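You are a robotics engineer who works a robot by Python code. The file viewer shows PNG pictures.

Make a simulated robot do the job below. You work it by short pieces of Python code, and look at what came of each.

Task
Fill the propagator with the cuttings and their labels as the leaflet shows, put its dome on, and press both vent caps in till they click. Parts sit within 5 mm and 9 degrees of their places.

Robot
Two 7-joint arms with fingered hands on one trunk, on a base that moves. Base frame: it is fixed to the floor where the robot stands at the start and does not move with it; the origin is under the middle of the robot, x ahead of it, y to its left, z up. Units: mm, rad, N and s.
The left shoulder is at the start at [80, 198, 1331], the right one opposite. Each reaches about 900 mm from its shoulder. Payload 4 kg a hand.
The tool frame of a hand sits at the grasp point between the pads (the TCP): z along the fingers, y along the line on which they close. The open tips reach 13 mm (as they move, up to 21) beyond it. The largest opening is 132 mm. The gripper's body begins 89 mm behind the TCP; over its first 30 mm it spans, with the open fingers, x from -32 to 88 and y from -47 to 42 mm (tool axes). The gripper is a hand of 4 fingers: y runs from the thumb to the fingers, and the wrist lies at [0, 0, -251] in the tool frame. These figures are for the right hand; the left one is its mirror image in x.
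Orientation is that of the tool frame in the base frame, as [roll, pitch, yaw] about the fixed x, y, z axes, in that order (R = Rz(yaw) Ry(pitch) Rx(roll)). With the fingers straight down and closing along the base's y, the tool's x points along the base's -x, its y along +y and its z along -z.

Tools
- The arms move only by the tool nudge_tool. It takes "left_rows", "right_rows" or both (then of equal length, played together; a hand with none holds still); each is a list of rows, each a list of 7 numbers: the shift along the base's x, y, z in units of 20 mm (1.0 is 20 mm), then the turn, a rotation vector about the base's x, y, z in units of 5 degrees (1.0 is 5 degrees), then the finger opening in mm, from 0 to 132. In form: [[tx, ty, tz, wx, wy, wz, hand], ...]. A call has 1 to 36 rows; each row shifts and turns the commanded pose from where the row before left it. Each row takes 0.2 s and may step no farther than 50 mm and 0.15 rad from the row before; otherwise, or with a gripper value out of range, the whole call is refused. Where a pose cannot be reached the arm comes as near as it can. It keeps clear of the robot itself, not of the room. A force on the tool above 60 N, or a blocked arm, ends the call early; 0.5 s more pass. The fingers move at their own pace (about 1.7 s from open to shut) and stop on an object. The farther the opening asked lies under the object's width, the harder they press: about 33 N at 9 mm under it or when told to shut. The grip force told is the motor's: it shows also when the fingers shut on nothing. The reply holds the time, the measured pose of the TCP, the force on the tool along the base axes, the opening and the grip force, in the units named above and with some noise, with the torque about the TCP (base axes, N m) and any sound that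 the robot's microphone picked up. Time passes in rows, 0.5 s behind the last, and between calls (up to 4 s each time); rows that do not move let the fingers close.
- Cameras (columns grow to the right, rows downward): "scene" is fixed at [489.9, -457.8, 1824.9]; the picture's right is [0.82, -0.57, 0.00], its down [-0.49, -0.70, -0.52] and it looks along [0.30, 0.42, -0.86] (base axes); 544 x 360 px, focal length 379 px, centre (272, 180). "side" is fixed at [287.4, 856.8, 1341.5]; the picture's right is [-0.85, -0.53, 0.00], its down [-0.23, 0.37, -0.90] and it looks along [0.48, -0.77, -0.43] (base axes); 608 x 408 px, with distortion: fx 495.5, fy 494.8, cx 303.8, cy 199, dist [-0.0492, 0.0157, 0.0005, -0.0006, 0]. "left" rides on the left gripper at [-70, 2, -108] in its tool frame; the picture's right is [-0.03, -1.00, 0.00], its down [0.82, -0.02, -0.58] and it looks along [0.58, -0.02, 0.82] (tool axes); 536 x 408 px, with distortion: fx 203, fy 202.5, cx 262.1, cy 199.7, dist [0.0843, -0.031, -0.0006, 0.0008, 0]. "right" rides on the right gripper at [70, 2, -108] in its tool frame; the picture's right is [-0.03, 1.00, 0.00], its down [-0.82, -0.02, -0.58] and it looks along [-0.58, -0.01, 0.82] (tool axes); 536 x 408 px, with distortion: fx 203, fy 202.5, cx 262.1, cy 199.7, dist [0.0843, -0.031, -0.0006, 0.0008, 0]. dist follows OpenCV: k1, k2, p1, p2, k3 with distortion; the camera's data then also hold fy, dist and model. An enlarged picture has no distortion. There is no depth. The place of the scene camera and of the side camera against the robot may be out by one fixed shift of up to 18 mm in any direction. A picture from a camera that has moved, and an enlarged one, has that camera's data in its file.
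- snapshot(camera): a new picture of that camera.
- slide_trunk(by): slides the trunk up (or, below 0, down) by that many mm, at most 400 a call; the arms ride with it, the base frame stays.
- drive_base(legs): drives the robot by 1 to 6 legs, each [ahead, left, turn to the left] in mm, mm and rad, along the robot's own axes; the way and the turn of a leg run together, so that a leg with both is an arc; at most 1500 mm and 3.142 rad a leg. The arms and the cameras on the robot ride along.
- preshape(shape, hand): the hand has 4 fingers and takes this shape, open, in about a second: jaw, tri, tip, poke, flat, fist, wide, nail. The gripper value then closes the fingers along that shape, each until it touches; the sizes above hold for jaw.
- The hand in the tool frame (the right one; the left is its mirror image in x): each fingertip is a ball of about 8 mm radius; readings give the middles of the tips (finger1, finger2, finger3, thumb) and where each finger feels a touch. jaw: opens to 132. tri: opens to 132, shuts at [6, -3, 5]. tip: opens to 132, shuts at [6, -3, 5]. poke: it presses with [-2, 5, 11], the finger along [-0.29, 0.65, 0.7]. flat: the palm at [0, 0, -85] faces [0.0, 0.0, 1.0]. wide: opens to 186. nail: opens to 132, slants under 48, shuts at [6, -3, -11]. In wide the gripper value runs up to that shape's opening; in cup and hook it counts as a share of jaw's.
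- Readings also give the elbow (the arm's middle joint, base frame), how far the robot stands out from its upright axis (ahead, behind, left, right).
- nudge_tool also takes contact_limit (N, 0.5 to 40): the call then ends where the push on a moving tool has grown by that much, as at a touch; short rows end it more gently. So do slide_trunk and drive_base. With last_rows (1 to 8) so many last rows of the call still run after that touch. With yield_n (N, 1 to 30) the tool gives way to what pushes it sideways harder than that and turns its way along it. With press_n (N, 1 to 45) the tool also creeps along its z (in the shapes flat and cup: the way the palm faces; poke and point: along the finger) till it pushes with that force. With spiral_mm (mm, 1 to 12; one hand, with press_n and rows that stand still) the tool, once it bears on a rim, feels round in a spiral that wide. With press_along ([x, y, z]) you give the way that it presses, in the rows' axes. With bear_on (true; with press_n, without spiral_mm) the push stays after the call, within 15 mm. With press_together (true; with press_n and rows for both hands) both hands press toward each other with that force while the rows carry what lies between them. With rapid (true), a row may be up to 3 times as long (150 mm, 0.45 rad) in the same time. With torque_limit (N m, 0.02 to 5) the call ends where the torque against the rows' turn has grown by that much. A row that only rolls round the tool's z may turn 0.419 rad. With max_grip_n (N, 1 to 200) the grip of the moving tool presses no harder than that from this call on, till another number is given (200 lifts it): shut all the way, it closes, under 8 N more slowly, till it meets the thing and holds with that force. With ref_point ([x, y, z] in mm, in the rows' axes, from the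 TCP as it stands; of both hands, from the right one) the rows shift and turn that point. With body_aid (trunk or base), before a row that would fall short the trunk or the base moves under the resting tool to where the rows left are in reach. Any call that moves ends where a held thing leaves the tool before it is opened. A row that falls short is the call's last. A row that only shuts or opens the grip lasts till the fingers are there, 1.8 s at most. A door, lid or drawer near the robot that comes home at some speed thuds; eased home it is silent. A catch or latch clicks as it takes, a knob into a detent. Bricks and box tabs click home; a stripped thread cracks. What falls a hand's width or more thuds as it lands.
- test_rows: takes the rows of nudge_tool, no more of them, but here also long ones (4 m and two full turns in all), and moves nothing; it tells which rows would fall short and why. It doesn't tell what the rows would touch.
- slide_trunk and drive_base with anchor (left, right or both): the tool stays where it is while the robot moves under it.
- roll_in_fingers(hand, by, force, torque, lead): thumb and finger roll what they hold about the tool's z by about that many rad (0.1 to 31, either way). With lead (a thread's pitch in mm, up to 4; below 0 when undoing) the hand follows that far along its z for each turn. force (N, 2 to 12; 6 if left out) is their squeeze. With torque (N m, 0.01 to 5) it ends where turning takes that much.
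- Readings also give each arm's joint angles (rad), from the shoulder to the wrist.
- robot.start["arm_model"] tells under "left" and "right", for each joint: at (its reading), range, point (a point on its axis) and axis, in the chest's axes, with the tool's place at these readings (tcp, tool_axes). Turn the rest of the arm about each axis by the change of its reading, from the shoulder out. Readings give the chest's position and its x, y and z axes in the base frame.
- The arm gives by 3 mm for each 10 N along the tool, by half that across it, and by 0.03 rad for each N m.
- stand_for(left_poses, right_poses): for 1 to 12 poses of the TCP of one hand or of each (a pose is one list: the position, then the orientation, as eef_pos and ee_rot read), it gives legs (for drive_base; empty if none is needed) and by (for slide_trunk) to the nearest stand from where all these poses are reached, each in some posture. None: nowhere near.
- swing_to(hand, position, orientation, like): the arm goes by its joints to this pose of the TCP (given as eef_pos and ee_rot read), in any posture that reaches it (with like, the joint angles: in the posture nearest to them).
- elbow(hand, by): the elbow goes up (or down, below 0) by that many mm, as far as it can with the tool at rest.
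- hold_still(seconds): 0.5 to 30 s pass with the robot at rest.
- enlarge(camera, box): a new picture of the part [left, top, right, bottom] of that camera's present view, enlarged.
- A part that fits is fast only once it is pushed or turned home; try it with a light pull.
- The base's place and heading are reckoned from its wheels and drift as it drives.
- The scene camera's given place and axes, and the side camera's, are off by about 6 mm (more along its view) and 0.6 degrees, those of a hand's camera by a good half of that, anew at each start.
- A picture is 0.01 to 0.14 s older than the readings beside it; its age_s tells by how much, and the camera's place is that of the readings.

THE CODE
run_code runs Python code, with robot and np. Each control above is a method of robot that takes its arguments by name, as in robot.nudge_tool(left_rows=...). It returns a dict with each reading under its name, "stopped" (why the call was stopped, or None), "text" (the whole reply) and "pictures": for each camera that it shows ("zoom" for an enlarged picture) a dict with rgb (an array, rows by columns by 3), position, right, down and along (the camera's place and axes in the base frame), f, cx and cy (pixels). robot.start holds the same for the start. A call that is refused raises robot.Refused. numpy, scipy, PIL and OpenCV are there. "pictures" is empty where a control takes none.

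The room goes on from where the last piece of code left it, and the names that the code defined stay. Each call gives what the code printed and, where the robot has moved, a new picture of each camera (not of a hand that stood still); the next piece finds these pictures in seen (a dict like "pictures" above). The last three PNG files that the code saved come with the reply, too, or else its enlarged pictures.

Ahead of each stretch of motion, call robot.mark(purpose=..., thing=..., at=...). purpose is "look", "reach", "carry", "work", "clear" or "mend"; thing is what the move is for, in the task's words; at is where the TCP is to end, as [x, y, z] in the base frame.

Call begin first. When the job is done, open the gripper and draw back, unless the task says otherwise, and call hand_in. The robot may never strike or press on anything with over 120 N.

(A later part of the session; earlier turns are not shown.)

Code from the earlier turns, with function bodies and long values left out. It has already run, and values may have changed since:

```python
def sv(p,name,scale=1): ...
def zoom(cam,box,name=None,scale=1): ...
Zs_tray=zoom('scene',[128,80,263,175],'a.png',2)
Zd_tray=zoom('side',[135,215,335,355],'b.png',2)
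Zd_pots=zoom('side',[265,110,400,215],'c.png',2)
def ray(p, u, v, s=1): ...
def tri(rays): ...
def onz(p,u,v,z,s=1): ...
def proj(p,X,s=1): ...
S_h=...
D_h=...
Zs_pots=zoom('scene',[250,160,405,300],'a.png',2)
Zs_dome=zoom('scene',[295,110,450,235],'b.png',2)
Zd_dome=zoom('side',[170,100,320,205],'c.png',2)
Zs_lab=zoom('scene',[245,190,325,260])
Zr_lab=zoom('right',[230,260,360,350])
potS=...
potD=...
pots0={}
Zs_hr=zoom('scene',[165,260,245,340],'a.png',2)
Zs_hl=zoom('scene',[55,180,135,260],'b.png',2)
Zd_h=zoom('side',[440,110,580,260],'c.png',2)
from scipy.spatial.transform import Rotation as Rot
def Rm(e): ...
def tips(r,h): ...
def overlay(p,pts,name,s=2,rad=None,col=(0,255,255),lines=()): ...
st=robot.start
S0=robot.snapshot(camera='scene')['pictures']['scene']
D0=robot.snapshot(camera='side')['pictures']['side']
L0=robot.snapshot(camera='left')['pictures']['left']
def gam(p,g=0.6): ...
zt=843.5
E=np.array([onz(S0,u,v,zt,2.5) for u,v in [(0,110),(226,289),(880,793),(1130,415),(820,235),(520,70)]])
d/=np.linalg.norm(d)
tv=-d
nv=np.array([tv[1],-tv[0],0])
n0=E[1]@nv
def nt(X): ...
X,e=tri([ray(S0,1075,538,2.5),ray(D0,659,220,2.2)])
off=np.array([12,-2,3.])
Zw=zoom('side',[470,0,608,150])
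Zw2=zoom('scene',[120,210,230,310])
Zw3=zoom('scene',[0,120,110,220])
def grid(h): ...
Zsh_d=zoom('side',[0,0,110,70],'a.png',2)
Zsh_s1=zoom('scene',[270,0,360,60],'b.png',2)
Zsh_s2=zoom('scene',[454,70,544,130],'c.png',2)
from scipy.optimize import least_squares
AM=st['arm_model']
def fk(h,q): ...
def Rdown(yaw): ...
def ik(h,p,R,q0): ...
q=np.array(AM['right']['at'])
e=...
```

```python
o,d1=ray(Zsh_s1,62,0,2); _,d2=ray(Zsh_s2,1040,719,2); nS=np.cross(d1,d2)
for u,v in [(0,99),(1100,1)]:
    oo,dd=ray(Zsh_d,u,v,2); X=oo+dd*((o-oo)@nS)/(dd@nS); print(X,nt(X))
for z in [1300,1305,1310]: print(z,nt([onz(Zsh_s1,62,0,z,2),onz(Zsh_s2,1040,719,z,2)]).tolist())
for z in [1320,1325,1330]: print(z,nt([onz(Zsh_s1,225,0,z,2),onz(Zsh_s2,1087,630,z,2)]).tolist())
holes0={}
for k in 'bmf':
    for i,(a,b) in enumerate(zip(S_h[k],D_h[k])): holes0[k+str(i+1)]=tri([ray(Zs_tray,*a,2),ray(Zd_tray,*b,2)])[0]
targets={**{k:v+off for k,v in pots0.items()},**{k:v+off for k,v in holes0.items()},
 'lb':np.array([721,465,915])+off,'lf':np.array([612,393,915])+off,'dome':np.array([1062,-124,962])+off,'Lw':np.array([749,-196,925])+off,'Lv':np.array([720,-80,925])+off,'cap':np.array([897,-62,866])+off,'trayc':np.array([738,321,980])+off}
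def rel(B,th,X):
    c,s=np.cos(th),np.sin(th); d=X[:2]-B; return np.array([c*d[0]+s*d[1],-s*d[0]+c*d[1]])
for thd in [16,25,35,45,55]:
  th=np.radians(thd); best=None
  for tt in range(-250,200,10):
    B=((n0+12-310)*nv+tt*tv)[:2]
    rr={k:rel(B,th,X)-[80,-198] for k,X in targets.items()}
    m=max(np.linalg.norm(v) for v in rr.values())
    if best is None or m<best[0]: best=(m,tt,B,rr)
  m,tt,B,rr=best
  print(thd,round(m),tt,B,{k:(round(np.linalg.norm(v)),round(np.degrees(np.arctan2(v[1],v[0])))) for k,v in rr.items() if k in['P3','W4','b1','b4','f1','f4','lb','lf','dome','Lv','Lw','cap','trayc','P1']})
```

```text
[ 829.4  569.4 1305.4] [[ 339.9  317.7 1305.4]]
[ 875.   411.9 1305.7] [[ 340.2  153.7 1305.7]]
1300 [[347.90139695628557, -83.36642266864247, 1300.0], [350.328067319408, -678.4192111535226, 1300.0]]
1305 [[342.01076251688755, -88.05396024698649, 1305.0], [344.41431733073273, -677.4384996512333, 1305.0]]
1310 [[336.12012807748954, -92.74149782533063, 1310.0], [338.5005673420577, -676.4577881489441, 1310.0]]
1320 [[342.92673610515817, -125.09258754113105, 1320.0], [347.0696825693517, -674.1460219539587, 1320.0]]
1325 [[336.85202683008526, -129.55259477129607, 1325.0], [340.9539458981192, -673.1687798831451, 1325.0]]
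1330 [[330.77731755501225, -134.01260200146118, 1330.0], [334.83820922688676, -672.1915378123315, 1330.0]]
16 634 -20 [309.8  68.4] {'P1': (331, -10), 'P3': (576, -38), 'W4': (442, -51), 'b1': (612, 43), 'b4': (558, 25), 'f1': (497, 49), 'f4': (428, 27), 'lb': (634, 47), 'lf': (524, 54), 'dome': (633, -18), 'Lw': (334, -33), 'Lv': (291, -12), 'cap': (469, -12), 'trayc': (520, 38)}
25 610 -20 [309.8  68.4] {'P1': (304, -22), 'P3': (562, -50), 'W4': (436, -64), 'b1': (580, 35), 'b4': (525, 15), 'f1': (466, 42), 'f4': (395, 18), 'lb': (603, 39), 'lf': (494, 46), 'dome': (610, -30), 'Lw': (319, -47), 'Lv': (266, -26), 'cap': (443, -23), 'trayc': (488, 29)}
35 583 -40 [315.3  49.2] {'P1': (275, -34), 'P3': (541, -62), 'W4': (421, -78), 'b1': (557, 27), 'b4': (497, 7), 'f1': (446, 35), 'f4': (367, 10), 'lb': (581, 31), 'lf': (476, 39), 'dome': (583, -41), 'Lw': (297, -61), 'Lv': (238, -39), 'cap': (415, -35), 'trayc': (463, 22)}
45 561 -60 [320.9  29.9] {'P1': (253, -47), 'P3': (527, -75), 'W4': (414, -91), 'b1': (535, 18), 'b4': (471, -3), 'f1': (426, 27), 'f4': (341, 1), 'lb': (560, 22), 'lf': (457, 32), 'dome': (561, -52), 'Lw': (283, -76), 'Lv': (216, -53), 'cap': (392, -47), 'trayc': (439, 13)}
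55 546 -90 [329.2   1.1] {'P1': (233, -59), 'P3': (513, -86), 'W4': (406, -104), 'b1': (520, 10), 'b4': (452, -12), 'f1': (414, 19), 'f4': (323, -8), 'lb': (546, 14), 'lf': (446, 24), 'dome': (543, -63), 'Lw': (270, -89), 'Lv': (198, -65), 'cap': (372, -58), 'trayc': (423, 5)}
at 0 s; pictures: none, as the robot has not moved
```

```python
for z in [0,400,700,843]:
    print(z,[onz(S0,u,v,z,2.5)[:2].round(0).tolist() for u,v in [(105,338),(0,215),(60,342),(0,275),(0,385)]],
          [onz(L0,u,v,z,2)[:2].round(0).tolist() for u,v in [(30,215),(0,280),(130,410),(0,320),(100,470),(410,545),(320,560),(475,528)]])
B=np.array([316,48]); th=np.radians(36)
q0=np.array(AM['right']['at'])
def ikw(X,yaw,q0,zc=1371):
    p=np.r_[rel(B,th,X),X[2]-zc]; return ik('right',p,Rdown(np.radians(yaw)-th),q0)
for k,yaws in [('Lv',[-76,104]),('Lw',[-76,104]),('lb',[-56,124]),('lf',[-56,124]),('b1',[-56,34,124]),('f4',[-56,34,124]),('P3',[-76,14,104]),('W4',[-76,14,104]),('dome',[-76,104]),('trayc',[-56,124])]:
    for y in yaws:
        qq=q0.copy(); 
        az=np.arctan2(*(rel(B,th,targets[k])-[80,-198])[::-1]); qq[0]=-az; qq[6]=0.31-(np.radians(y)-th-az)
        qq,e=ikw(targets[k],y,qq); print(k,y,round(e,1),np.round(qq,2).tolist())
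```

```text
0 [[159.0, 1497.0], [61.0, 2063.0], [66.0, 1547.0], [5.0, 1849.0], [-86.0, 1500.0]] [[177.0, 1301.0], [12.0, 1484.0], [-411.0, 1367.0], [-104.0, 1562.0], [-686.0, 1606.0], [-1128.0, 577.0], [-1236.0, 984.0], [-1008.0, 290.0]]
400 [[232.0, 1068.0], [155.0, 1511.0], [159.0, 1108.0], [111.0, 1343.0], [40.0, 1071.0]] [[273.0, 869.0], [169.0, 985.0], [-100.0, 910.0], [95.0, 1034.0], [-274.0, 1062.0], [-555.0, 409.0], [-623.0, 667.0], [-479.0, 227.0]]
700 [[286.0, 747.0], [226.0, 1096.0], [229.0, 778.0], [191.0, 964.0], [135.0, 749.0]] [[345.0, 544.0], [286.0, 610.0], [133.0, 568.0], [244.0, 638.0], [34.0, 654.0], [-125.0, 283.0], [-164.0, 430.0], [-82.0, 180.0]]
843 [[312.0, 594.0], [259.0, 899.0], [262.0, 621.0], [229.0, 783.0], [180.0, 595.0]] [[380.0, 390.0], [342.0, 432.0], [245.0, 405.0], [315.0, 450.0], [181.0, 460.0], [80.0, 223.0], [55.0, 317.0], [107.0, 157.0]]
Lv -76 0.0 [0.7, -0.84, 1.02, 1.77, 2.12, 2.54, 1.81]
Lv 104 0.0 [0.7, -0.84, 1.02, 1.77, 2.12, 2.54, -1.33]
Lw -76 0.0 [1.09, -0.65, 1.07, 1.53, 2.12, 2.55, 1.41]
Lw 104 0.0 [1.09, -0.65, 1.07, 1.53, 2.12, 2.55, -1.73]
lb -56 0.7 [-0.52, 0.93, -0.21, 0.97, 2.43, 2.09, 2.98]
lb 124 0.0 [-0.52, 0.7, 0.37, 0.52, 2.5, 1.96, -0.08]
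lf -56 0.0 [-0.67, 0.12, 0.74, 0.98, 2.28, 2.33, 2.98]
lf 124 0.0 [-0.67, 0.08, 0.84, 0.89, 2.32, 2.28, -0.12]
b1 -56 0.0 [-0.45, 0.6, 0.32, 0.69, 2.5, 1.96, 2.98]
b1 34 0.0 [-0.45, 0.56, 0.44, 0.57, 2.53, 1.91, 1.44]
b1 124 0.0 [-0.45, 0.56, 0.44, 0.57, 2.53, 1.91, -0.13]
f4 -56 0.0 [-0.15, -0.38, 0.97, 1.22, 2.32, 2.27, 2.5]
f4 34 0.0 [-0.15, -0.38, 0.97, 1.22, 2.32, 2.27, 0.93]
f4 124 0.0 [-0.15, -0.38, 0.97, 1.22, 2.32, 2.27, -0.64]
P3 -76 0.0 [1.1, 0.44, 0.58, 0.65, 2.45, 2.06, 1.73]
P3 14 0.0 [1.1, 0.44, 0.58, 0.65, 2.45, 2.06, 0.16]
P3 104 0.0 [1.1, 0.44, 0.58, 0.65, 2.45, 2.06, -1.41]
W4 -76 0.0 [1.38, -0.16, 0.94, 1.05, 2.29, 2.31, 1.29]
W4 14 0.0 [1.38, -0.16, 0.94, 1.05, 2.29, 2.31, -0.28]
W4 104 0.0 [1.38, -0.16, 0.94, 1.05, 2.29, 2.31, -1.85]
dome -76 0.0 [0.73, 0.69, 0.47, 0.56, 2.41, 2.13, 2.06]
dome 104 0.0 [0.73, 0.69, 0.47, 0.56, 2.41, 2.13, -1.08]
trayc -56 0.0 [-0.36, 0.02, 1.01, 0.94, 2.08, 2.59, 2.48]
trayc 124 0.0 [-0.36, 0.02, 1.01, 0.94, 2.08, 2.59, -0.67]
at 0 s; pictures: none, as the robot has not moved
```

```python
robot.mark(purpose='reach',thing='labels',at=[815,180,1026])
r=robot.slide_trunk(by=40); print(r['stopped'],r['right_eef_pos'],r['chest position'])
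t_=0.628; V=np.array([[np.sin(t_),-(1-np.cos(t_))],[1-np.cos(t_),np.sin(t_)]])/t_
a,l=np.linalg.solve(V,[316,46]); print(a,l)
r=robot.drive_base(legs=[[float(a),float(l),t_]]); print(r['text'])
```

```text
None [481.2, -184.1, 1026.9] [1.8, 0.5, 1368.4]
319.9896430509021 -54.745836771071225
time_s: 4.0
left_eef_pos: [533.0, 359.0, 1025.9]
left_ee_rot: [3.141, -0.004, -2.502]
left_contact_force: [0.7, 0.0, -0.5]
left_ft_torque: [-0.02, 0.02, -0.02]
left_finger_gap: 132.1
left_grip_force: 0.0
left_shape: jaw
left_fingertips: [[-18.1, 74.6, 5.1], [18.4, 74.2, 4.5], [18.5, -73.9, 5.1], [-18.1, -73.7, 4.7]]
left_joint angles: [-0.274, -0.892, 1.677, 1.264, 1.885, 2.82, -2.553]
left_elbow: [261.0, 257.2, 1172.3]
right_eef_pos: [798.8, 184.1, 1025.8]
right_ee_rot: [-3.141, -0.002, -2.504]
right_contact_force: [0.3, 0.6, -0.2]
right_ft_torque: [-0.01, -0.03, 0.01]
right_finger_gap: 131.8
right_grip_force: 0.0
right_shape: jaw
right_fingertips: [[18.1, 73.2, 5.3], [-18.7, 73.8, 4.6], [-18.1, -74.3, 5.0], [17.6, -74.3, 4.6]]
right_joint angles: [-0.035, -0.318, 1.429, 0.949, 1.845, 2.864, 0.307]
right_elbow: [572.9, 4.2, 1169.5]
trunk travel left (down, up): [-778.0, 62.0]
robot x, y, heading: [305.0, 45.3, 0.635]
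stands out: [540.0, 275.0, 300.0, 275.0]
chest position: [306.2, 46.5, 1368.4]
chest axes: [[0.8029, 0.5961, -0.0029], [-0.5961, 0.8029, 0.0002], [0.0024, 0.0016, 1.0]]
at 4 s; pictures: scene, right, left, side
```

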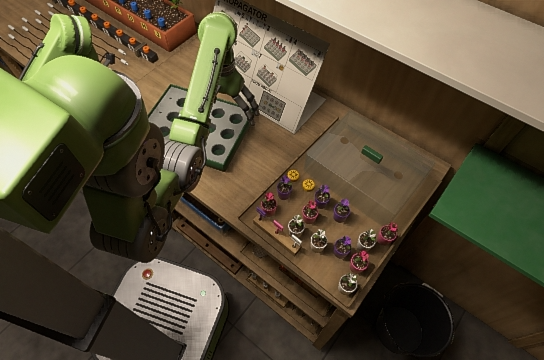

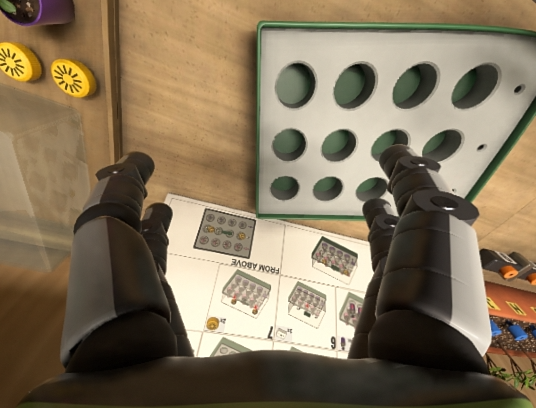

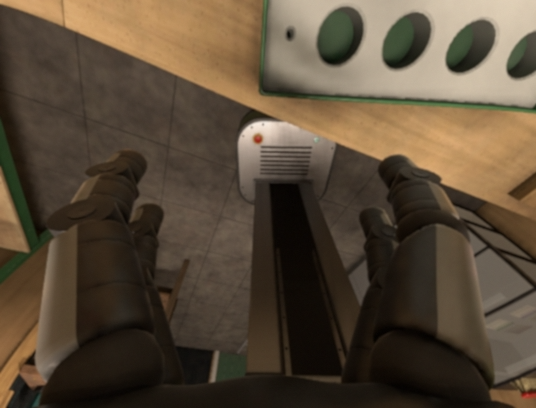

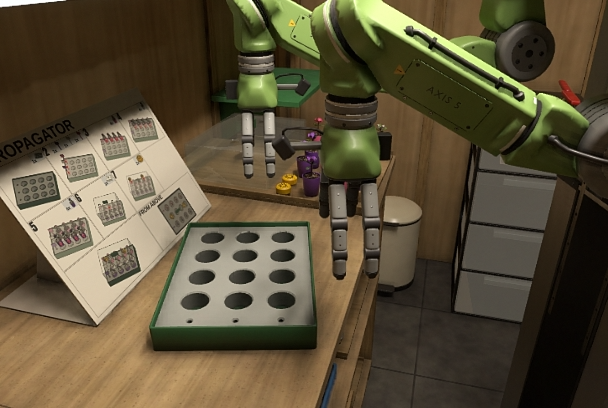

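```python
np.set_printoptions(precision=2,suppress=True,linewidth=170)
def zoom(cam,box,name=None,scale=2):
    r=robot.enlarge(camera=cam,box=[int(round(b)) for b in box]); p=r['pictures']['zoom']; p['cam']=cam
    if name: sv(p,name,scale)
    return p
for i in range(3):
    r=robot.snapshot(camera='right'); p=r['pictures']['right']; print(list(r.keys())[:6],r.get('right_eef_pos'),r.get('right_ee_rot'),p['position'],p['along']*1000,p['right']*1000)
print(r['text'])
Z1_r1=zoom('right',[245,10,536,230],'a.png')
Z1_r2=zoom('right',[0,0,140,120],'b.png')
Z1_d=zoom('side',[225,110,400,290],'c.png')
Z1_l=zoom('left',[245,0,536,130])
print({k:v for k,v in Z1_r1.items() if k!='rgb'})
```

```text
['stopped', 'text', 'taken', 'pictures'] None None [ 742.4  146.2 1133. ] [ 471.3  331.7 -817.2] [-574.6  818.5    0.9]
['stopped', 'text', 'taken', 'pictures'] None None [ 742.4  146.2 1133. ] [ 471.3  331.7 -817.2] [-574.6  818.5    0.9]
['stopped', 'text', 'taken', 'pictures'] None None [ 742.4  146.2 1133. ] [ 471.3  331.7 -817.2] [-574.6  818.5    0.9]
taken
{'position': array([ 742.4,  146.2, 1133. ]), 'right': array([-0.57,  0.82,  0.  ]), 'down': array([0.67, 0.47, 0.58]), 'along': array([ 0.47,  0.33, -0.82]), 'f': 378.2, 'cx': 31.6, 'cy': 350.9, 'age_s': 0.054, 'cam': 'right'}
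at 4 s; pictures: a.png, b.png, c.png
```

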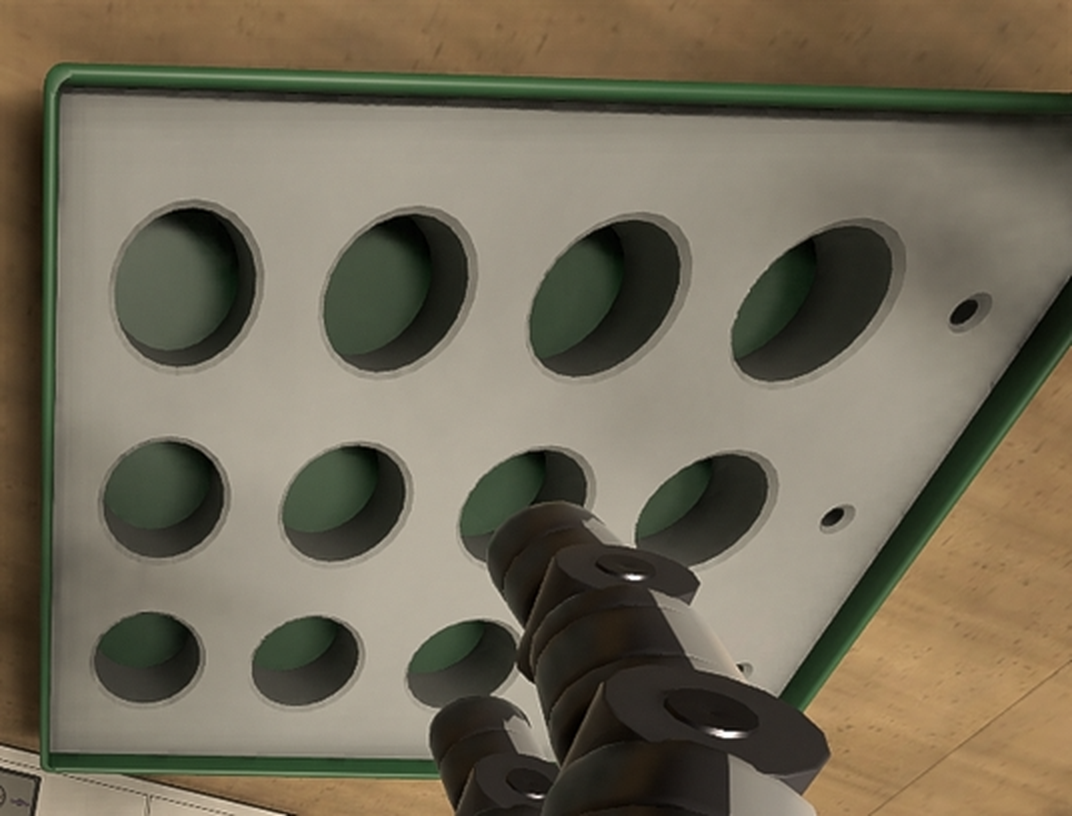

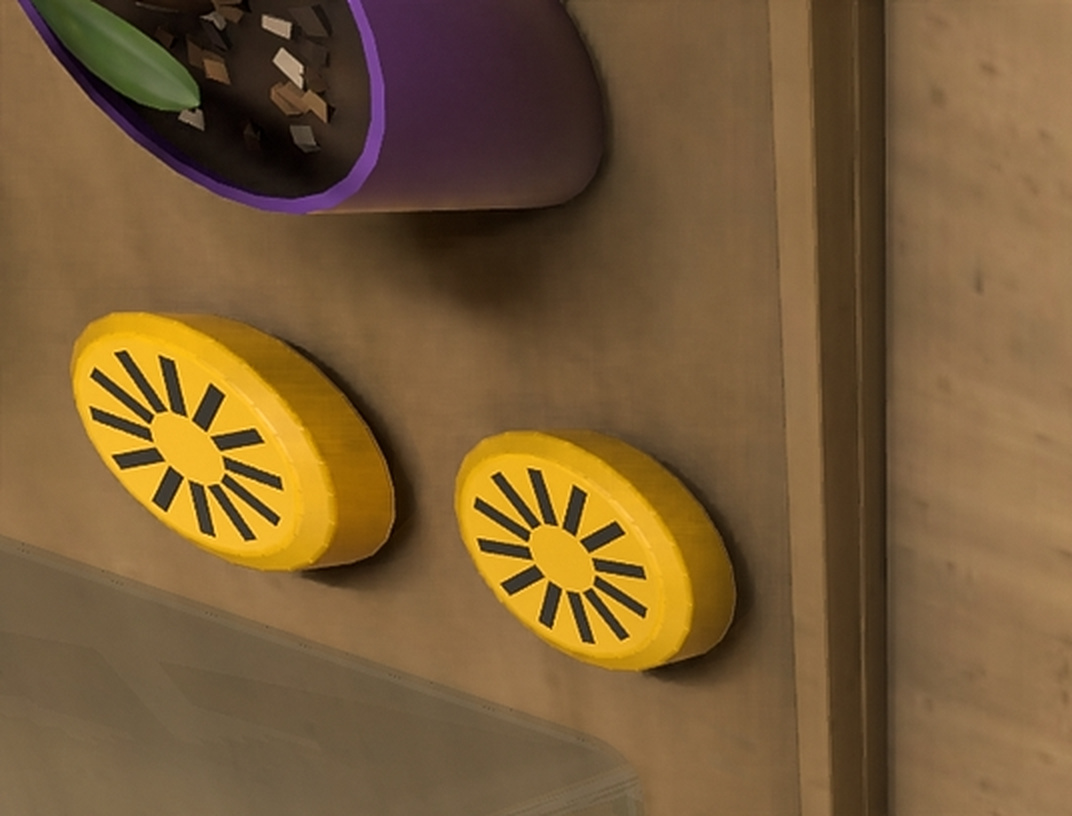

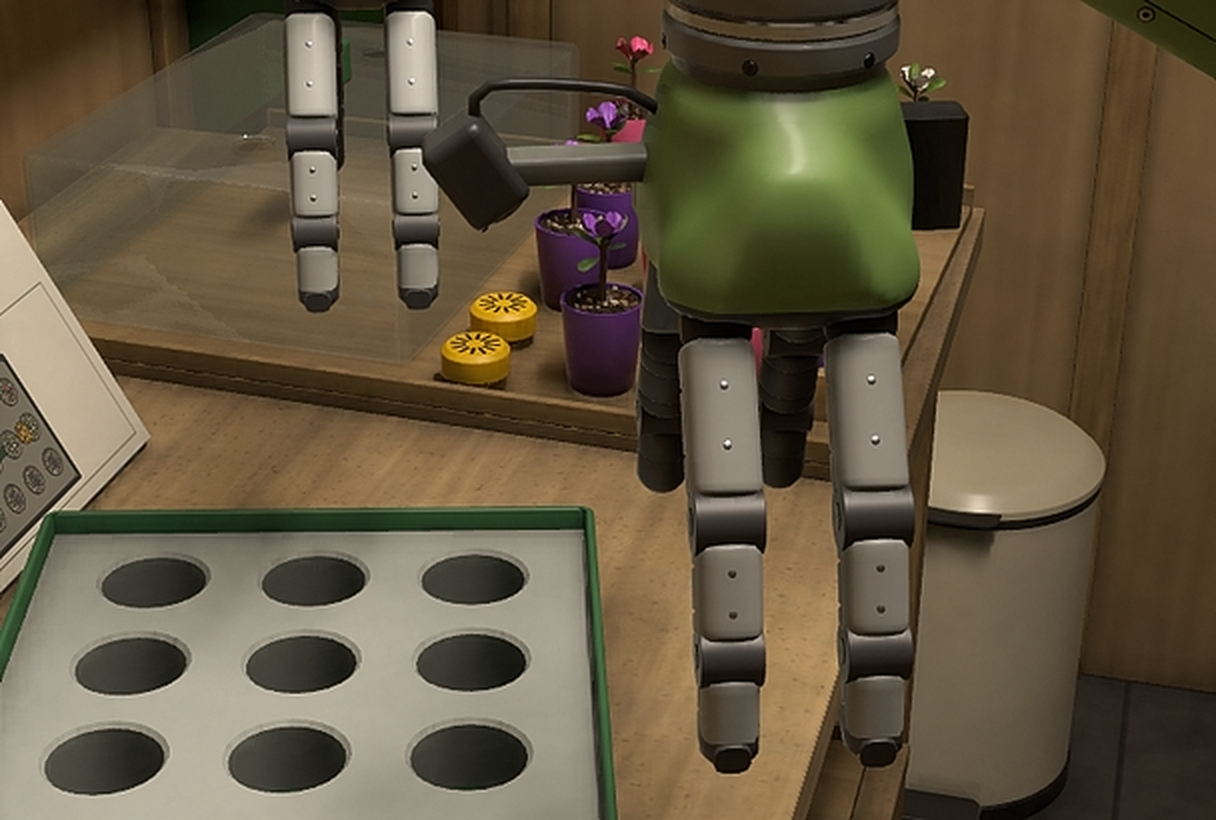

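```python
from scipy.ndimage import map_coordinates, gaussian_filter1d
for p,c in [(Zs_tray,'scene'),(Zd_tray,'side'),(Zd_pots,'side'),(Zs_pots,'scene'),(Zs_dome,'scene'),(Zd_dome,'side'),(Zs_lab,'scene'),(Zr_lab,'right'),(Zs_hr,'scene'),(Zs_hl,'scene'),(Zd_h,'side')]: p['cam']=c
Zr_lab['epoch']=0
st1=robot.hold_still(seconds=0.5) if False else None
R1={'left_eef_pos':[533.0,359.0,1025.9],'left_ee_rot':[3.141,-0.004,-2.502],'right_eef_pos':[798.8,184.1,1025.8],'right_ee_rot':[-3.141,-0.002,-2.504]}
def samp(img,uv): return map_coordinates(img,[uv[:,1]-.5,uv[:,0]-.5],order=1,mode='nearest')
def fitcirc(p,C,R,mode,w=4,angs=None,chan=None,iters=3,fixR=False):
    im=p['rgb'].astype(float); g=im.mean(2) if chan is None else chan(im)
    C=np.array(C,float); H,W=g.shape
    angs=np.linspace(0,2*np.pi,72,endpoint=False) if angs is None else angs
    for it in range(iters):
        rs=R+np.linspace(-w,w,61); P=[]
        for a in angs:
            e=np.array([np.cos(a),np.sin(a),0]); uv=proj(p,C+rs[:,None]*e)
            if uv.min()<1 or uv[:,0].max()>W-1 or uv[:,1].max()>H-1: continue
            v=samp(g,uv); sg=max(1,0.25/(rs[1]-rs[0]))
            if mode=='up': s=gaussian_filter1d(v,sg,order=1)
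            elif mode=='down': s=-gaussian_filter1d(v,sg,order=1)
            else: s=gaussian_filter1d(v,sg*1.5)-gaussian_filter1d(v,sg*6)
            i=np.argmax(s)
            if 1<i<59: P.append(np.r_[(C+rs[i]*e)[:2],s[i]])
        P=np.array(P)
        if len(P)<8: return None
        P=P[P[:,2]>0.35*np.median(P[:,2])]
        f=lambda x: np.linalg.norm(P[:,:2]-x[:2],axis=1)-(R if fixR else x[2])
        s=least_squares(f,[C[0],C[1],R],loss='cauchy',f_scale=0.3)
        C[:2]=s.x[:2]; R=R if fixR else s.x[2]; w=max(1.5,w*0.6)
    res=np.abs(f(s.x)); return C,R,float(np.mean(res<0.5)),len(P)
OBS=[]  # (picture, name, u, v, sigma_px)
def addobs(p,name,u,v,s=2,sig=0.6): OBS.append((p,name,u/s,v/s,sig))
def addcirc(p,name,C0,R,mode,sig=0.4,**k):
    o=fitcirc(p,C0,R,mode,**k)
    if o is None: print(name,'none'); return
    uv=proj(p,o[0])[0]; 
    if o[2]>0.45: OBS.append((p,name,uv[0],uv[1],sig))
    return o
def far(p,C,half):
    a=np.arctan2(*(np.array(C)-p['position'])[1::-1]); return a+np.radians(np.linspace(-half,half,60))
for k in 'bmf':
    for i in range(4):
        n=k+str(i+1); C=onz(Zs_tray,*S_h[k][i],876,2); o=addcirc(Zs_tray,n,C,21,'up',angs=far(Zs_tray,C,130))
        C=onz(Zd_tray,*D_h[k][i],878,2); C[2]=876; o2=addcirc(Zd_tray,n,C,21,'up',angs=far(Zd_tray,C,110)); print(n,o,o2)
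for n,uv in {'f4':(186,284),'f3':(397,292),'f2':(606,297),'f1':(813,303),'m4':(163,498),'m3':(345,502),'b4':(147,657),'b3':(306,661),'m1':(703,510)}.items():
    C=onz(Z1_r1,*uv,879,2); print(n,addcirc(Z1_r1,n,C,21,'up',angs=far(Z1_r1,C,130)))
for n,uv in {'f1':(340,36),'f2':(407,42),'f3':(471,47)}.items():
    C=onz(seen['left'],*uv,879); print('L',n,addcirc(Z1_l,n,C,21,'up',angs=far(Z1_l,C,150)))
mx=lambda im: im.max(2)
for n in potS:
    o=addcirc(Zs_pots,n,onz(Zs_pots,*potS[n],901,2),21,'ridge',chan=mx,w=3); o2=addcirc(Zd_pots,n,onz(Zd_pots,*potD[n],901,2),21,'ridge',chan=mx,w=3,sig=0.7); print(n,o,o2)
```

```text
b1 (array([747.34, 425.52, 876.  ]), np.float64(21.286550058607983), 0.9333333333333333, 60) (array([750.43, 423.93, 876.  ]), np.float64(21.260161213299625), 1.0, 60)
b2 (array([782.81, 371.96, 876.  ]), np.float64(21.38054679185447), 0.9833333333333333, 60) (array([785.7 , 370.35, 876.  ]), np.float64(21.279292634779786), 1.0, 60)
b3 (array([818.2 , 318.53, 876.  ]), np.float64(21.36788746718477), 0.95, 60) (array([820.96, 316.75, 876.  ]), np.float64(21.258083015266692), 1.0, 60)
b4 (array([853.71, 265.13, 876.  ]), np.float64(21.334996611512743), 0.9333333333333333, 60) (array([856.19, 263.13, 876.  ]), np.float64(21.32519129443327), 1.0, 60)
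m1 (array([692.44, 388.79, 876.  ]), np.float64(21.295748686474766), 0.9833333333333333, 60) (array([695.22, 388.08, 876.  ]), np.float64(21.23079463041544), 1.0, 60)
m2 (array([727.91, 335.36, 876.  ]), np.float64(21.299087142280587), 0.95, 60) (array([730.42, 334.53, 876.  ]), np.float64(21.243630045200526), 1.0, 60)
m3 (array([763.38, 281.99, 876.  ]), np.float64(21.27853402029852), 0.95, 60) (array([765.61, 281.03, 876.  ]), np.float64(21.308288726808243), 1.0, 60)
m4 (array([798.86, 228.55, 876.  ]), np.float64(21.290573885646793), 0.9666666666666667, 60) (array([801.  , 227.24, 876.  ]), np.float64(21.224796413243077), 0.9833333333333333, 60)
f1 (array([637.5 , 352.13, 876.  ]), np.float64(21.28287635448726), 0.9833333333333333, 60) (array([640.06, 352.27, 876.  ]), np.float64(21.223393436153696), 1.0, 60)
f2 (array([673.01, 298.68, 876.  ]), np.float64(21.29190204703128), 0.9833333333333333, 60) (array([675.22, 298.79, 876.  ]), np.float64(21.232662689775715), 1.0, 60)
f3 (array([708.48, 245.28, 876.  ]), np.float64(21.245151361299822), 0.9666666666666667, 60) (array([710.38, 245.24, 876.  ]), np.float64(21.2590504169517), 0.9833333333333333, 60)
f4 (array([743.97, 191.96, 876.  ]), np.float64(21.233281639899793), 0.9666666666666667, 60) (array([745.65, 191.56, 876.  ]), np.float64(21.269058109390855), 1.0, 60)
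f4 (array([745.98, 193.18, 879.  ]), np.float64(20.892692507726654), 1.0, 60)
f3 (array([711.11, 245.44, 879.  ]), np.float64(20.889335615332808), 1.0, 60)
f2 (array([676.2 , 297.64, 879.  ]), np.float64(20.882752148181297), 1.0, 60)
f1 (array([641.3 , 349.86, 879.  ]), np.float64(20.904802118880497), 1.0, 60)
m4 (array([799.73, 229.12, 879.  ]), np.float64(20.84069253512124), 1.0, 60)
m3 (array([764.88, 281.24, 879.  ]), np.float64(20.8576344410974), 1.0, 60)
b4 (array([853.33, 264.86, 879.  ]), np.float64(20.848447993757205), 0.9833333333333333, 60)
b3 (array([818.56, 317.05, 879.  ]), np.float64(20.816268248816563), 1.0, 60)
m1 (array([695.14, 385.62, 879.  ]), np.float64(20.872605223483948), 1.0, 45)
L f1 (array([639.72, 350.16, 879.  ]), np.float64(21.08454624378443), 1.0, 60)
L f2 (array([675.31, 297.36, 879.  ]), np.float64(21.071967591889376), 1.0, 60)
L f3 (array([710.84, 244.62, 879.  ]), np.float64(21.074790757423177), 1.0, 60)
P1 (array([757.82, -60.67, 901.  ]), np.float64(20.682655180259413), 0.9811320754716981, 53) (array([757.5 , -59.74, 901.  ]), np.float64(20.68804700171279), 0.9692307692307692, 65)
V1 (array([823.74, -41.93, 901.  ]), np.float64(20.886629603186183), 0.8367346938775511, 49) (array([823.75, -42.34, 901.  ]), np.float64(20.688049845736757), 0.9090909090909091, 66)
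V2 (array([ 893.19, -125.64,  901.  ]), np.float64(20.72332273442873), 0.9555555555555556, 45) (array([ 893.16, -127.12,  901.  ]), np.float64(20.645521047415304), 0.9142857142857143, 35)
V3 (array([ 909.82, -190.26,  901.  ]), np.float64(20.708360736472496), 0.9622641509433962, 53) (array([ 910.48, -191.63,  901.  ]), np.float64(21.500059089229026), 0.7954545454545454, 44)
P2 (array([ 836.63, -143.68,  901.  ]), np.float64(20.689114124718703), 0.9591836734693877, 49) (array([ 836.32, -144.08,  901.  ]), np.float64(20.70963118980018), 0.9122807017543859, 57)
W1 (array([ 779.94, -156.5 ,  901.  ]), np.float64(20.66143915236163), 1.0, 52) (array([ 778.95, -155.77,  901.  ]), np.float64(20.560838346524452), 0.8867924528301887, 53)
W2 (array([ 803.63, -222.95,  901.  ]), np.float64(20.67463617624912), 0.9444444444444444, 54) (array([ 802.57, -222.62,  901.  ]), np.float64(20.654130799327568), 0.9137931034482759, 58)
V4 (array([ 844.41, -270.31,  901.  ]), np.float64(21.3047075341378), 0.851063829787234, 47) (array([ 844.18, -272.5 ,  901.  ]), np.float64(21.029056698363988), 0.627906976744186, 43)
W3 (array([ 906.37, -293.24,  901.  ]), np.float64(20.612029724676862), 0.9814814814814815, 54) (array([ 905.69, -294.97,  901.  ]), np.float64(20.71187641665437), 0.9333333333333333, 60)
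P3 (array([ 965.22, -310.89,  901.  ]), np.float64(20.603958052356614), 0.9818181818181818, 55) (array([ 965.34, -313.44,  901.  ]), np.float64(21.215531620594057), 0.9047619047619048, 42)
P4 (array([ 852.3, -326.1,  901. ]), np.float64(20.60083838122387), 0.9821428571428571, 56) (array([ 850.9 , -326.59,  901.  ]), np.float64(20.71614767740667), 0.8666666666666667, 45)
W4 (array([ 792.36, -351.2 ,  901.  ]), np.float64(20.587565390409512), 1.0, 59) (array([ 790.58, -350.72,  901.  ]), np.float64(20.66877080414664), 0.9180327868852459, 61)
at 4 s; pictures: none, as the robot has not moved
```

```python
Z1_s=zoom('scene',[220,70,290,130],'a.png')
FOBS=[] # (pic, hand, reading, epoch, feat, sx, sy, u, v)
def addf(p,h,rd,ep,sx,sy,d,s=2):
    for k,(u,v) in d.items(): FOBS.append((p,h,rd,ep,k,sx,sy,u/s,v/s))
addf(Zd_h,'left',st,0,-1,1,dict(P1=(601,382),P2=(585,437),M1=(553,555),M2=(544,593),N=(514,728)))
addf(Zd_h,'left',st,0,1,1,dict(P1=(753,413),P2=(737,469),M1=(704,591),M2=(695,629),N=(661,766)))
addf(Zd_h,'right',st,0,-1,1,dict(P1=(458,43),N=(399,294)))
addf(Zd_h,'right',st,0,1,1,dict(P1=(563,59),P2=(552,98),M1=(529,184),M2=(522,211),N=(501,313)))
addf(Zs_hl,'left',st,0,1,-1,dict(P1=(382,377),P2=(417,425),M1=(486,514),M2=(507,539),N=(574,614)))
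addf(Zs_hl,'left',st,0,-1,-1,dict(M1=(626,435),M2=(646,461),N=(709,538)))
addf(Zs_hr,'right',st,0,1,-1,dict(M1=(478,554),M2=(493,578)))
addf(Zs_hr,'right',st,0,-1,-1,dict(P1=(541,326),P2=(571,375),M1=(622,457),M2=(634,479)))
addf(Z1_d,'right',R1,1,-1,1,dict(P1=(309,44),P2=(310,83),M1=(312,171),M2=(313,198),N=(316,299)))
addf(Z1_d,'right',R1,1,1,1,dict(P1=(413,42),P2=(413,81),M1=(414,168),M2=(414,196),N=(417,297)))
addf(Z1_d,'left',R1,1,-1,1,dict(P1=(724,384),P2=(727,444),M1=(732,574),M2=(733,615),N=(732,757)))
addf(Z1_d,'left',R1,1,1,1,dict(P1=(871,379),P2=(875,439),M1=(880,568),M2=(881,609),N=(878,752)))
for n,a,b in zip(['lb','lm','lf'],[(354,138),(279,244),(200,356)],[(345,615),(611,612),(877,608)]):
    addobs(Zs_tray,n,*a); addobs(Zd_tray,n,*b)
addobs(Z1_r1,'lf',969,312); addobs(Z1_r1,'lm',837,518)
for n,a,b,c in zip(['cap1','cap2'],[(369,74),(447,122)],[(225,590),(274,520)],[(561,559),(188,448)]):
    addobs(Zs_pots,n,*a); addobs(Zd_pots,n,*b); addobs(Z1_r2,n,*c,sig=1.5)
for n,a,b,c in zip(['hV','hP','hW'],[(290,300),(461,436),(638,579)],[(815,624),(855,546),(895,475)],[(802,165),(522,210),(255,252)]):
    addobs(Zs_lab,n,*a,sig=1); addobs(Zd_pots,n,*b,sig=1); addobs(Zr_lab,n,*c,sig=1)
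for n,a,b,c in zip(['tV1','tV2','tP1','tP2','tW1','tW2'],[(260,175),(343,242),(437,316),(524,386),(623,462),(713,531)],[(814,444),(834,415),(857,374),(876,347),(896,305),(914,283)],[(941,446),(779,459),(615,490),(461,501),(308,531),(161,540)]):
    addobs(Zs_lab,n,*a,sig=2); addobs(Zd_pots,n,*b,sig=2); addobs(Zr_lab,n,*c,sig=2)
for n,a,b in zip(['vent1','vent2'],[(384,176),(694,376)],[(527,324),(744,167)]):
    addobs(Zs_dome,n,*a,sig=1); addobs(Zd_dome,n,*b,sig=1)
for n,a,b in zip(['h1','h2','h3','h4'],[(490,219),(505,203),(605,267),(590,284)],[(624,195),(586,191),(657,143),(692,146)]):
    addobs(Zs_dome,n,*a,sig=1.5); addobs(Zd_dome,n,*b,sig=1.5)
def drift(x):
    R=Rot.from_euler('z',x[2]).as_matrix(); c=np.array([305,45,0.]); return R, c-R@c+np.r_[x[:2],0]
def corr(p,cal,noise=None):
    q={k:v for k,v in p.items()}; c=p['cam']; A=np.c_[p['right'],p['down'],p['along']]; o=np.array(p['position'],float)
    d=cal[c]
    if c in('scene','side'):
        o=o+cal['shift']+d[:3]; A=Rot.from_rotvec(d[3:]).as_matrix()@A; ep=0
    else:
        o=o+A@d[:3]; A=A@Rot.from_rotvec(d[3:]).as_matrix(); ep=p.get('epoch',1)
        if noise is not None:
            o=o+noise[:3]; A=Rot.from_rotvec(noise[3:]).as_matrix()@A
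    if ep==0:
        R,t=drift(cal['drift']); o=R@o+t; A=R@A
    q['position']=o; q['right'],q['down'],q['along']=A.T; return q
PTS={}; CAL=None; FEAT={'P1':[55,-65],'P2':[62,-50],'M1':[75,-25],'M2':[78,-15],'N':[80,10]}
def posekey(p): return (p['cam'],)+tuple(np.round(p['position'],1))
EXTRA=[]
def solve(verbose=True):
    global CAL
    names=sorted({o[1] for o in OBS if sum(1 for x in OBS if x[1]==o[1])>1})
    for n in names:
        if n not in PTS: PTS[n]=tri([ray(o[0],o[2],o[3]) for o in OBS if o[1]==n])[0]
    keys=sorted({posekey(o[0]) for o in OBS if o[0]['cam'] in('left','right')})
    fk_=sorted({(o[1],)+tuple(o[2][o[1]+'_eef_pos']) for o in FOBS})
    ra=np.radians
    blocks=[('shift',[10]*3),('scene',[4,4,5]+[ra(.45)]*3),('side',[5,5,4]+[ra(.45)]*3),('right',[2.5,2.5,3]+[ra(.28)]*3),('left',[2.5,2.5,3]+[ra(.28)]*3),('drift',[8,8,.012])]+[(k,[.4]*3+[.0015]*3) for k in keys]+[(k,[.4]*3+[.0015]*3) for k in fk_]
    sg=np.concatenate([b[1] for b in blocks]); n1=len(sg); fn=list(FEAT)
    x0=np.r_[np.zeros(n1),np.ravel([FEAT[k] for k in fn]),np.ravel([PTS[n] for n in names])]
    groups={}
    for o in OBS:
        if o[1] in names: groups.setdefault(id(o[0]),[]).append(o)
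    def unpack(x):
        cal={};i=0
        for k,s in blocks: cal[k]=x[i:i+len(s)]*np.array(s); i+=len(s)
        F=dict(zip(fn,x[n1:n1+2*len(fn)].reshape(-1,2))); P=dict(zip(names,x[n1+2*len(fn):].reshape(-1,3))); return cal,F,P
    def f(x,lab=False):
        cal,F,P=unpack(x); res=[x[:n1]]; L=[]
        for g in groups.values():
            p=g[0][0]; q=corr(p,cal,cal.get(posekey(p)))
            e=(proj(q,[P[o[1]] for o in g])-[[o[2],o[3]] for o in g])/np.array([o[4] for o in g])[:,None]; res.append(e.ravel())
            if lab: L+=[(p['cam'],o[1],np.round(ee,1).tolist()) for o,ee in zip(g,e) if np.abs(ee).max()>2.5]
        cache={}
        for p,h,rd,ep,k,sx,sy,u,v in FOBS:
            kk=(h,)+tuple(rd[h+'_eef_pos'])
            if kk not in cache:
                nz=cal[kk]; R=Rot.from_rotvec(nz[3:]).as_matrix()@Rm(rd[h+'_ee_rot']); t=np.array(rd[h+'_eef_pos'])+nz[:3]
                if ep==0: Rd,td=drift(cal['drift']); R=Rd@R; t=Rd@t+td
                cache[kk]=(R,t)
            if id(p) not in cache: cache[id(p)]=corr(p,cal)
            R,t=cache[kk]; e=(proj(cache[id(p)],t+R@np.array([sx*18,sy*F[k][0],F[k][1]]))[0]-[u,v])/1.0; res.append(e)
            if lab and np.abs(e).max()>2.5: L.append((p['cam'],h,k,np.round(e,1).tolist()))
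        for grp,s in [([k+str(i) for k in 'bmf' for i in range(1,5)],.05),(list(potS),.1),(['cap1','cap2'],.1),(['hV','hP','hW'],.1),(['lb','lm','lf'],.1),(['vent1','vent2'],.1)]+EXTRA:
            z=np.array([P[n][2] for n in grp if n in P]); res.append((z-z.mean())/s)
        res.append([(F['N'][1]-10)/1.5,(F['N'][0]-79)/2])
        return L if lab else np.concatenate(res)
    s=least_squares(f,x0,loss='soft_l1',f_scale=2.0,max_nfev=30)
    cal,F,P=unpack(s.x); CAL=cal; PTS.update(P); FEAT.update(F)
    cov=np.linalg.pinv(s.jac.T@s.jac); sd=np.sqrt(np.diag(cov))[n1+2*len(fn):].reshape(-1,3)
    if verbose:
        print('rms',np.sqrt(np.mean(s.fun**2)), f(s.x,True))
        for k in ['shift','scene','side','right','left','drift']:
            v=cal[k]; print(k,v[:3] if k!='drift' else v*[1,1,1000],np.degrees(v[3:]))
        print(F)
        for n,e in zip(names,sd): print(n,P[n],e)
solve()
```

```text
rms 0.38693534961612736 []
shift [ 8.64 -3.01 -4.8 ] []
scene [-0.57  3.78 -2.45] [-0.15 -0.02 -0.34]
side [ 2.99 -7.66  0.78] [0.02 0.16 0.08]
right [-4.1  -2.22  1.91] [-0.09  0.11 -0.02]
left [ 1.98 -3.14  3.75] [ 0.06 -0.16  0.01]
drift [-5.8   1.81  8.07] []
{'P1': array([ 47.28, -79.09]), 'P2': array([ 56.44, -67.2 ]), 'M1': array([ 70.35, -38.96]), 'M2': array([ 74.08, -29.73]), 'N': array([81.07,  7.07])}
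P1 [762.26 -60.23 897.28] [1.07 1.41 1.91]
P2 [ 841.01 -142.62  897.29] [1.25 1.59 1.91]
P3 [ 969.84 -308.62  897.29] [1.65 2.03 1.91]
P4 [ 857.2  -324.07  897.28] [1.55 2.   1.91]
V1 [827.73 -41.58 897.29] [1.1  1.39 1.91]
V2 [ 897.16 -124.64  897.29] [1.29 1.58 1.91]
V3 [ 914.39 -188.6   897.28] [1.41 1.73 1.91]
V4 [ 849.19 -268.67  897.31] [1.45 1.87 1.91]
W1 [ 784.5  -155.5   897.28] [1.23 1.61 1.91]
W2 [ 808.38 -221.52  897.28] [1.35 1.75 1.91]
W3 [ 910.96 -291.27  897.29] [1.55 1.95 1.91]
W4 [ 797.59 -349.18  897.28] [1.56 2.03 1.91]
b1 [750.26 421.7  872.83] [0.71 0.82 1.91]
b2 [785.72 368.82 872.83] [0.75 0.83 1.91]
b3 [821.1  316.01 872.83] [0.78 0.85 1.91]
b4 [856.49 263.16 872.83] [0.86 0.9  1.91]
cap1 [884.02  -9.85 870.81] [1.14 1.37 1.95]
cap2 [900.93 -61.08 870.83] [1.22 1.5  1.95]
f1 [641.32 349.06 872.82] [0.57 0.85 1.91]
f2 [676.83 296.12 872.82] [0.6  0.86 1.91]
f3 [712.3  243.23 872.82] [0.66 0.9  1.91]
f4 [747.7  190.36 872.82] [0.74 0.96 1.91]
h1 [1053.07  -95.87  966.21] [1.85 1.97 2.14]
h2 [1065.93  -92.56  966.14] [1.87 1.97 2.14]
h3 [1079.36 -147.54  966.54] [1.94 2.07 2.16]
h4 [1066.83 -150.64  966.7 ] [1.92 2.06 2.16]
hP [ 737.35 -133.24  874.05] [1.2  1.56 1.93]
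hV [722.31 -75.56 874.06] [1.1  1.44 1.93]
hW [ 751.78 -191.13  874.06] [1.31 1.7  1.93]
lb [723.65 461.14 874.85] [0.76 0.88 1.93]
lf [614.86 388.43 874.82] [0.58 0.89 1.93]
lm [669.23 424.95 874.83] [0.62 0.86 1.93]
m1 [695.83 385.36 872.83] [0.61 0.82 1.91]
m2 [731.25 332.47 872.82] [0.67 0.84 1.91]
m3 [766.7  279.66 872.82] [0.71 0.86 1.91]
m4 [802.13 226.79 872.83] [0.78 0.92 1.91]
tP1 [ 735.77 -123.48  933.39] [1.39 1.61 1.99]
tP2 [ 742.91 -151.3   931.76] [1.44 1.68 2.  ]
tV1 [721.13 -65.95 933.45] [1.3  1.49 1.98]
tV2 [728.36 -93.42 931.81] [1.34 1.55 1.99]
tW1 [ 750.51 -181.03  933.62] [1.49 1.75 2.01]
tW2 [ 757.71 -208.81  931.8 ] [1.55 1.83 2.02]
vent1 [1044.66  -34.75  941.22] [1.55 1.65 1.96]
vent2 [1088.48 -207.93  941.22] [1.81 2.01 1.97]
at 4 s; pictures: a.png
```

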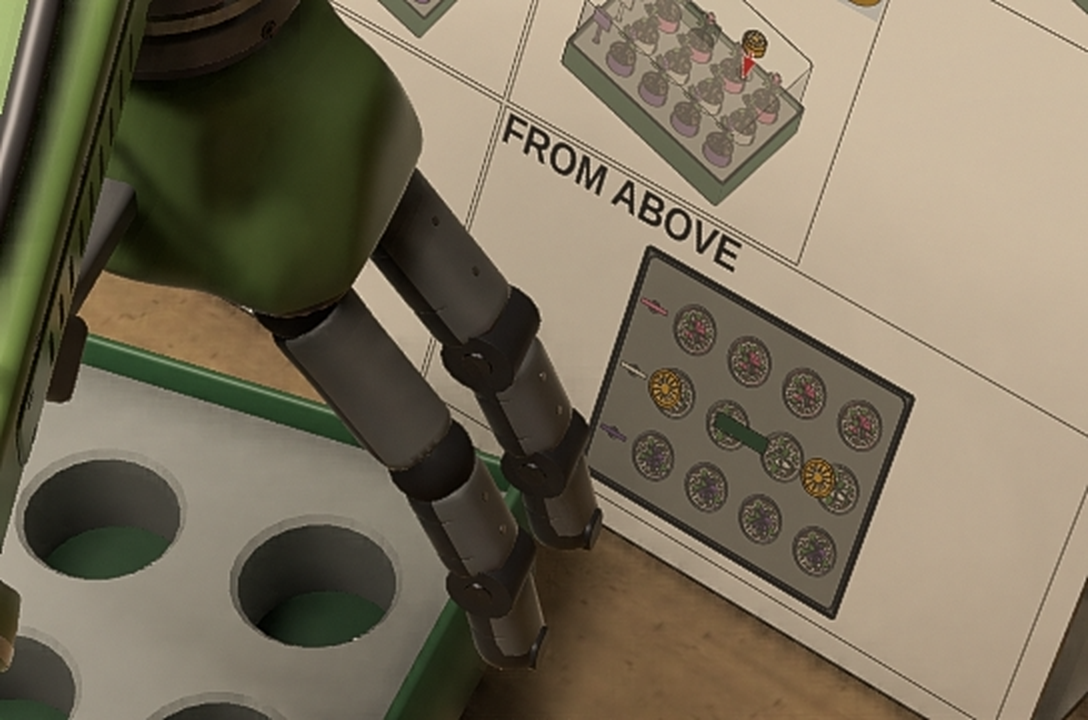

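```python
addf(Z1_s,'right',R1,1,1,-1,dict(M1=(485,495),M2=(503,528)))
addf(Z1_s,'right',R1,1,-1,-1,dict(P1=(436,220),P2=(476,271),M1=(542,377),M2=(560,410)))
solve(False)
def cc(p): return corr(p,CAL,CAL.get(posekey(p)))
R1['right_fingertips']=st['right_fingertips']; R1['left_fingertips']=st['left_fingertips']
T=np.r_[tips(R1,'left'),tips(R1,'right')]
overlay(cc(Z1_d),T,'a.png',rad=8)
Z1_rf=zoom('right',[60,110,470,290]); overlay(cc(Z1_rf),T[4:],'b.png',rad=8)
print(PTS['tV1'],PTS['P1'],PTS['lf'])
robot.mark(purpose='reach',thing='purple label',at=[725,-80,930])
r=robot.preshape(shape='tip',hand='right'); print(r['text'])
```

```text
[721.06 -67.   933.17] [762.27 -61.29 896.91] [614.96 388.05 874.37]
time_s: 4.9
left_eef_pos: [531.5, 358.6, 1027.2]
left_ee_rot: [3.141, -0.002, -2.502]
left_contact_force: [1.1, 0.3, 0.7]
left_ft_torque: [-0.01, 0.04, -0.03]
left_finger_gap: 132.1
left_grip_force: 0.1
left_shape: jaw
left_fingertips: [[-18.1, 74.6, 5.1], [18.4, 74.2, 4.5], [18.5, -73.9, 5.1], [-18.1, -73.7, 4.7]]
left_joint angles: [-0.276, -0.894, 1.677, 1.267, 1.885, 2.82, -2.553]
left_elbow: [263.4, 256.2, 1167.4]
right_eef_pos: [798.3, 182.8, 1026.9]
right_ee_rot: [-3.141, -0.001, -2.504]
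right_contact_force: [0.9, 0.5, -0.6]
right_ft_torque: [0.02, 0.02, -0.04]
right_finger_gap: 131.8
right_grip_force: 0.0
right_shape: tip
right_fingertips: [[18.1, 73.2, 5.3], [-18.7, 73.8, 4.6], [-18.1, -74.3, 5.0], [17.6, -74.3, 4.6]]
right_joint angles: [-0.035, -0.319, 1.429, 0.951, 1.845, 2.862, 0.307]
right_elbow: [572.9, 4.2, 1169.5]
trunk travel left (down, up): [-778.0, 62.0]
robot x, y, heading: [305.0, 45.2, 0.635]
stands out: [538.0, 275.0, 300.0, 275.0]
chest position: [304.6, 46.3, 1369.0]
chest axes: [[0.8029, 0.5961, -0.0015], [-0.5961, 0.8029, 0.0001], [0.0012, 0.0008, 1.0]]
at 5 s; pictures: scene, side, a.png, b.png
```

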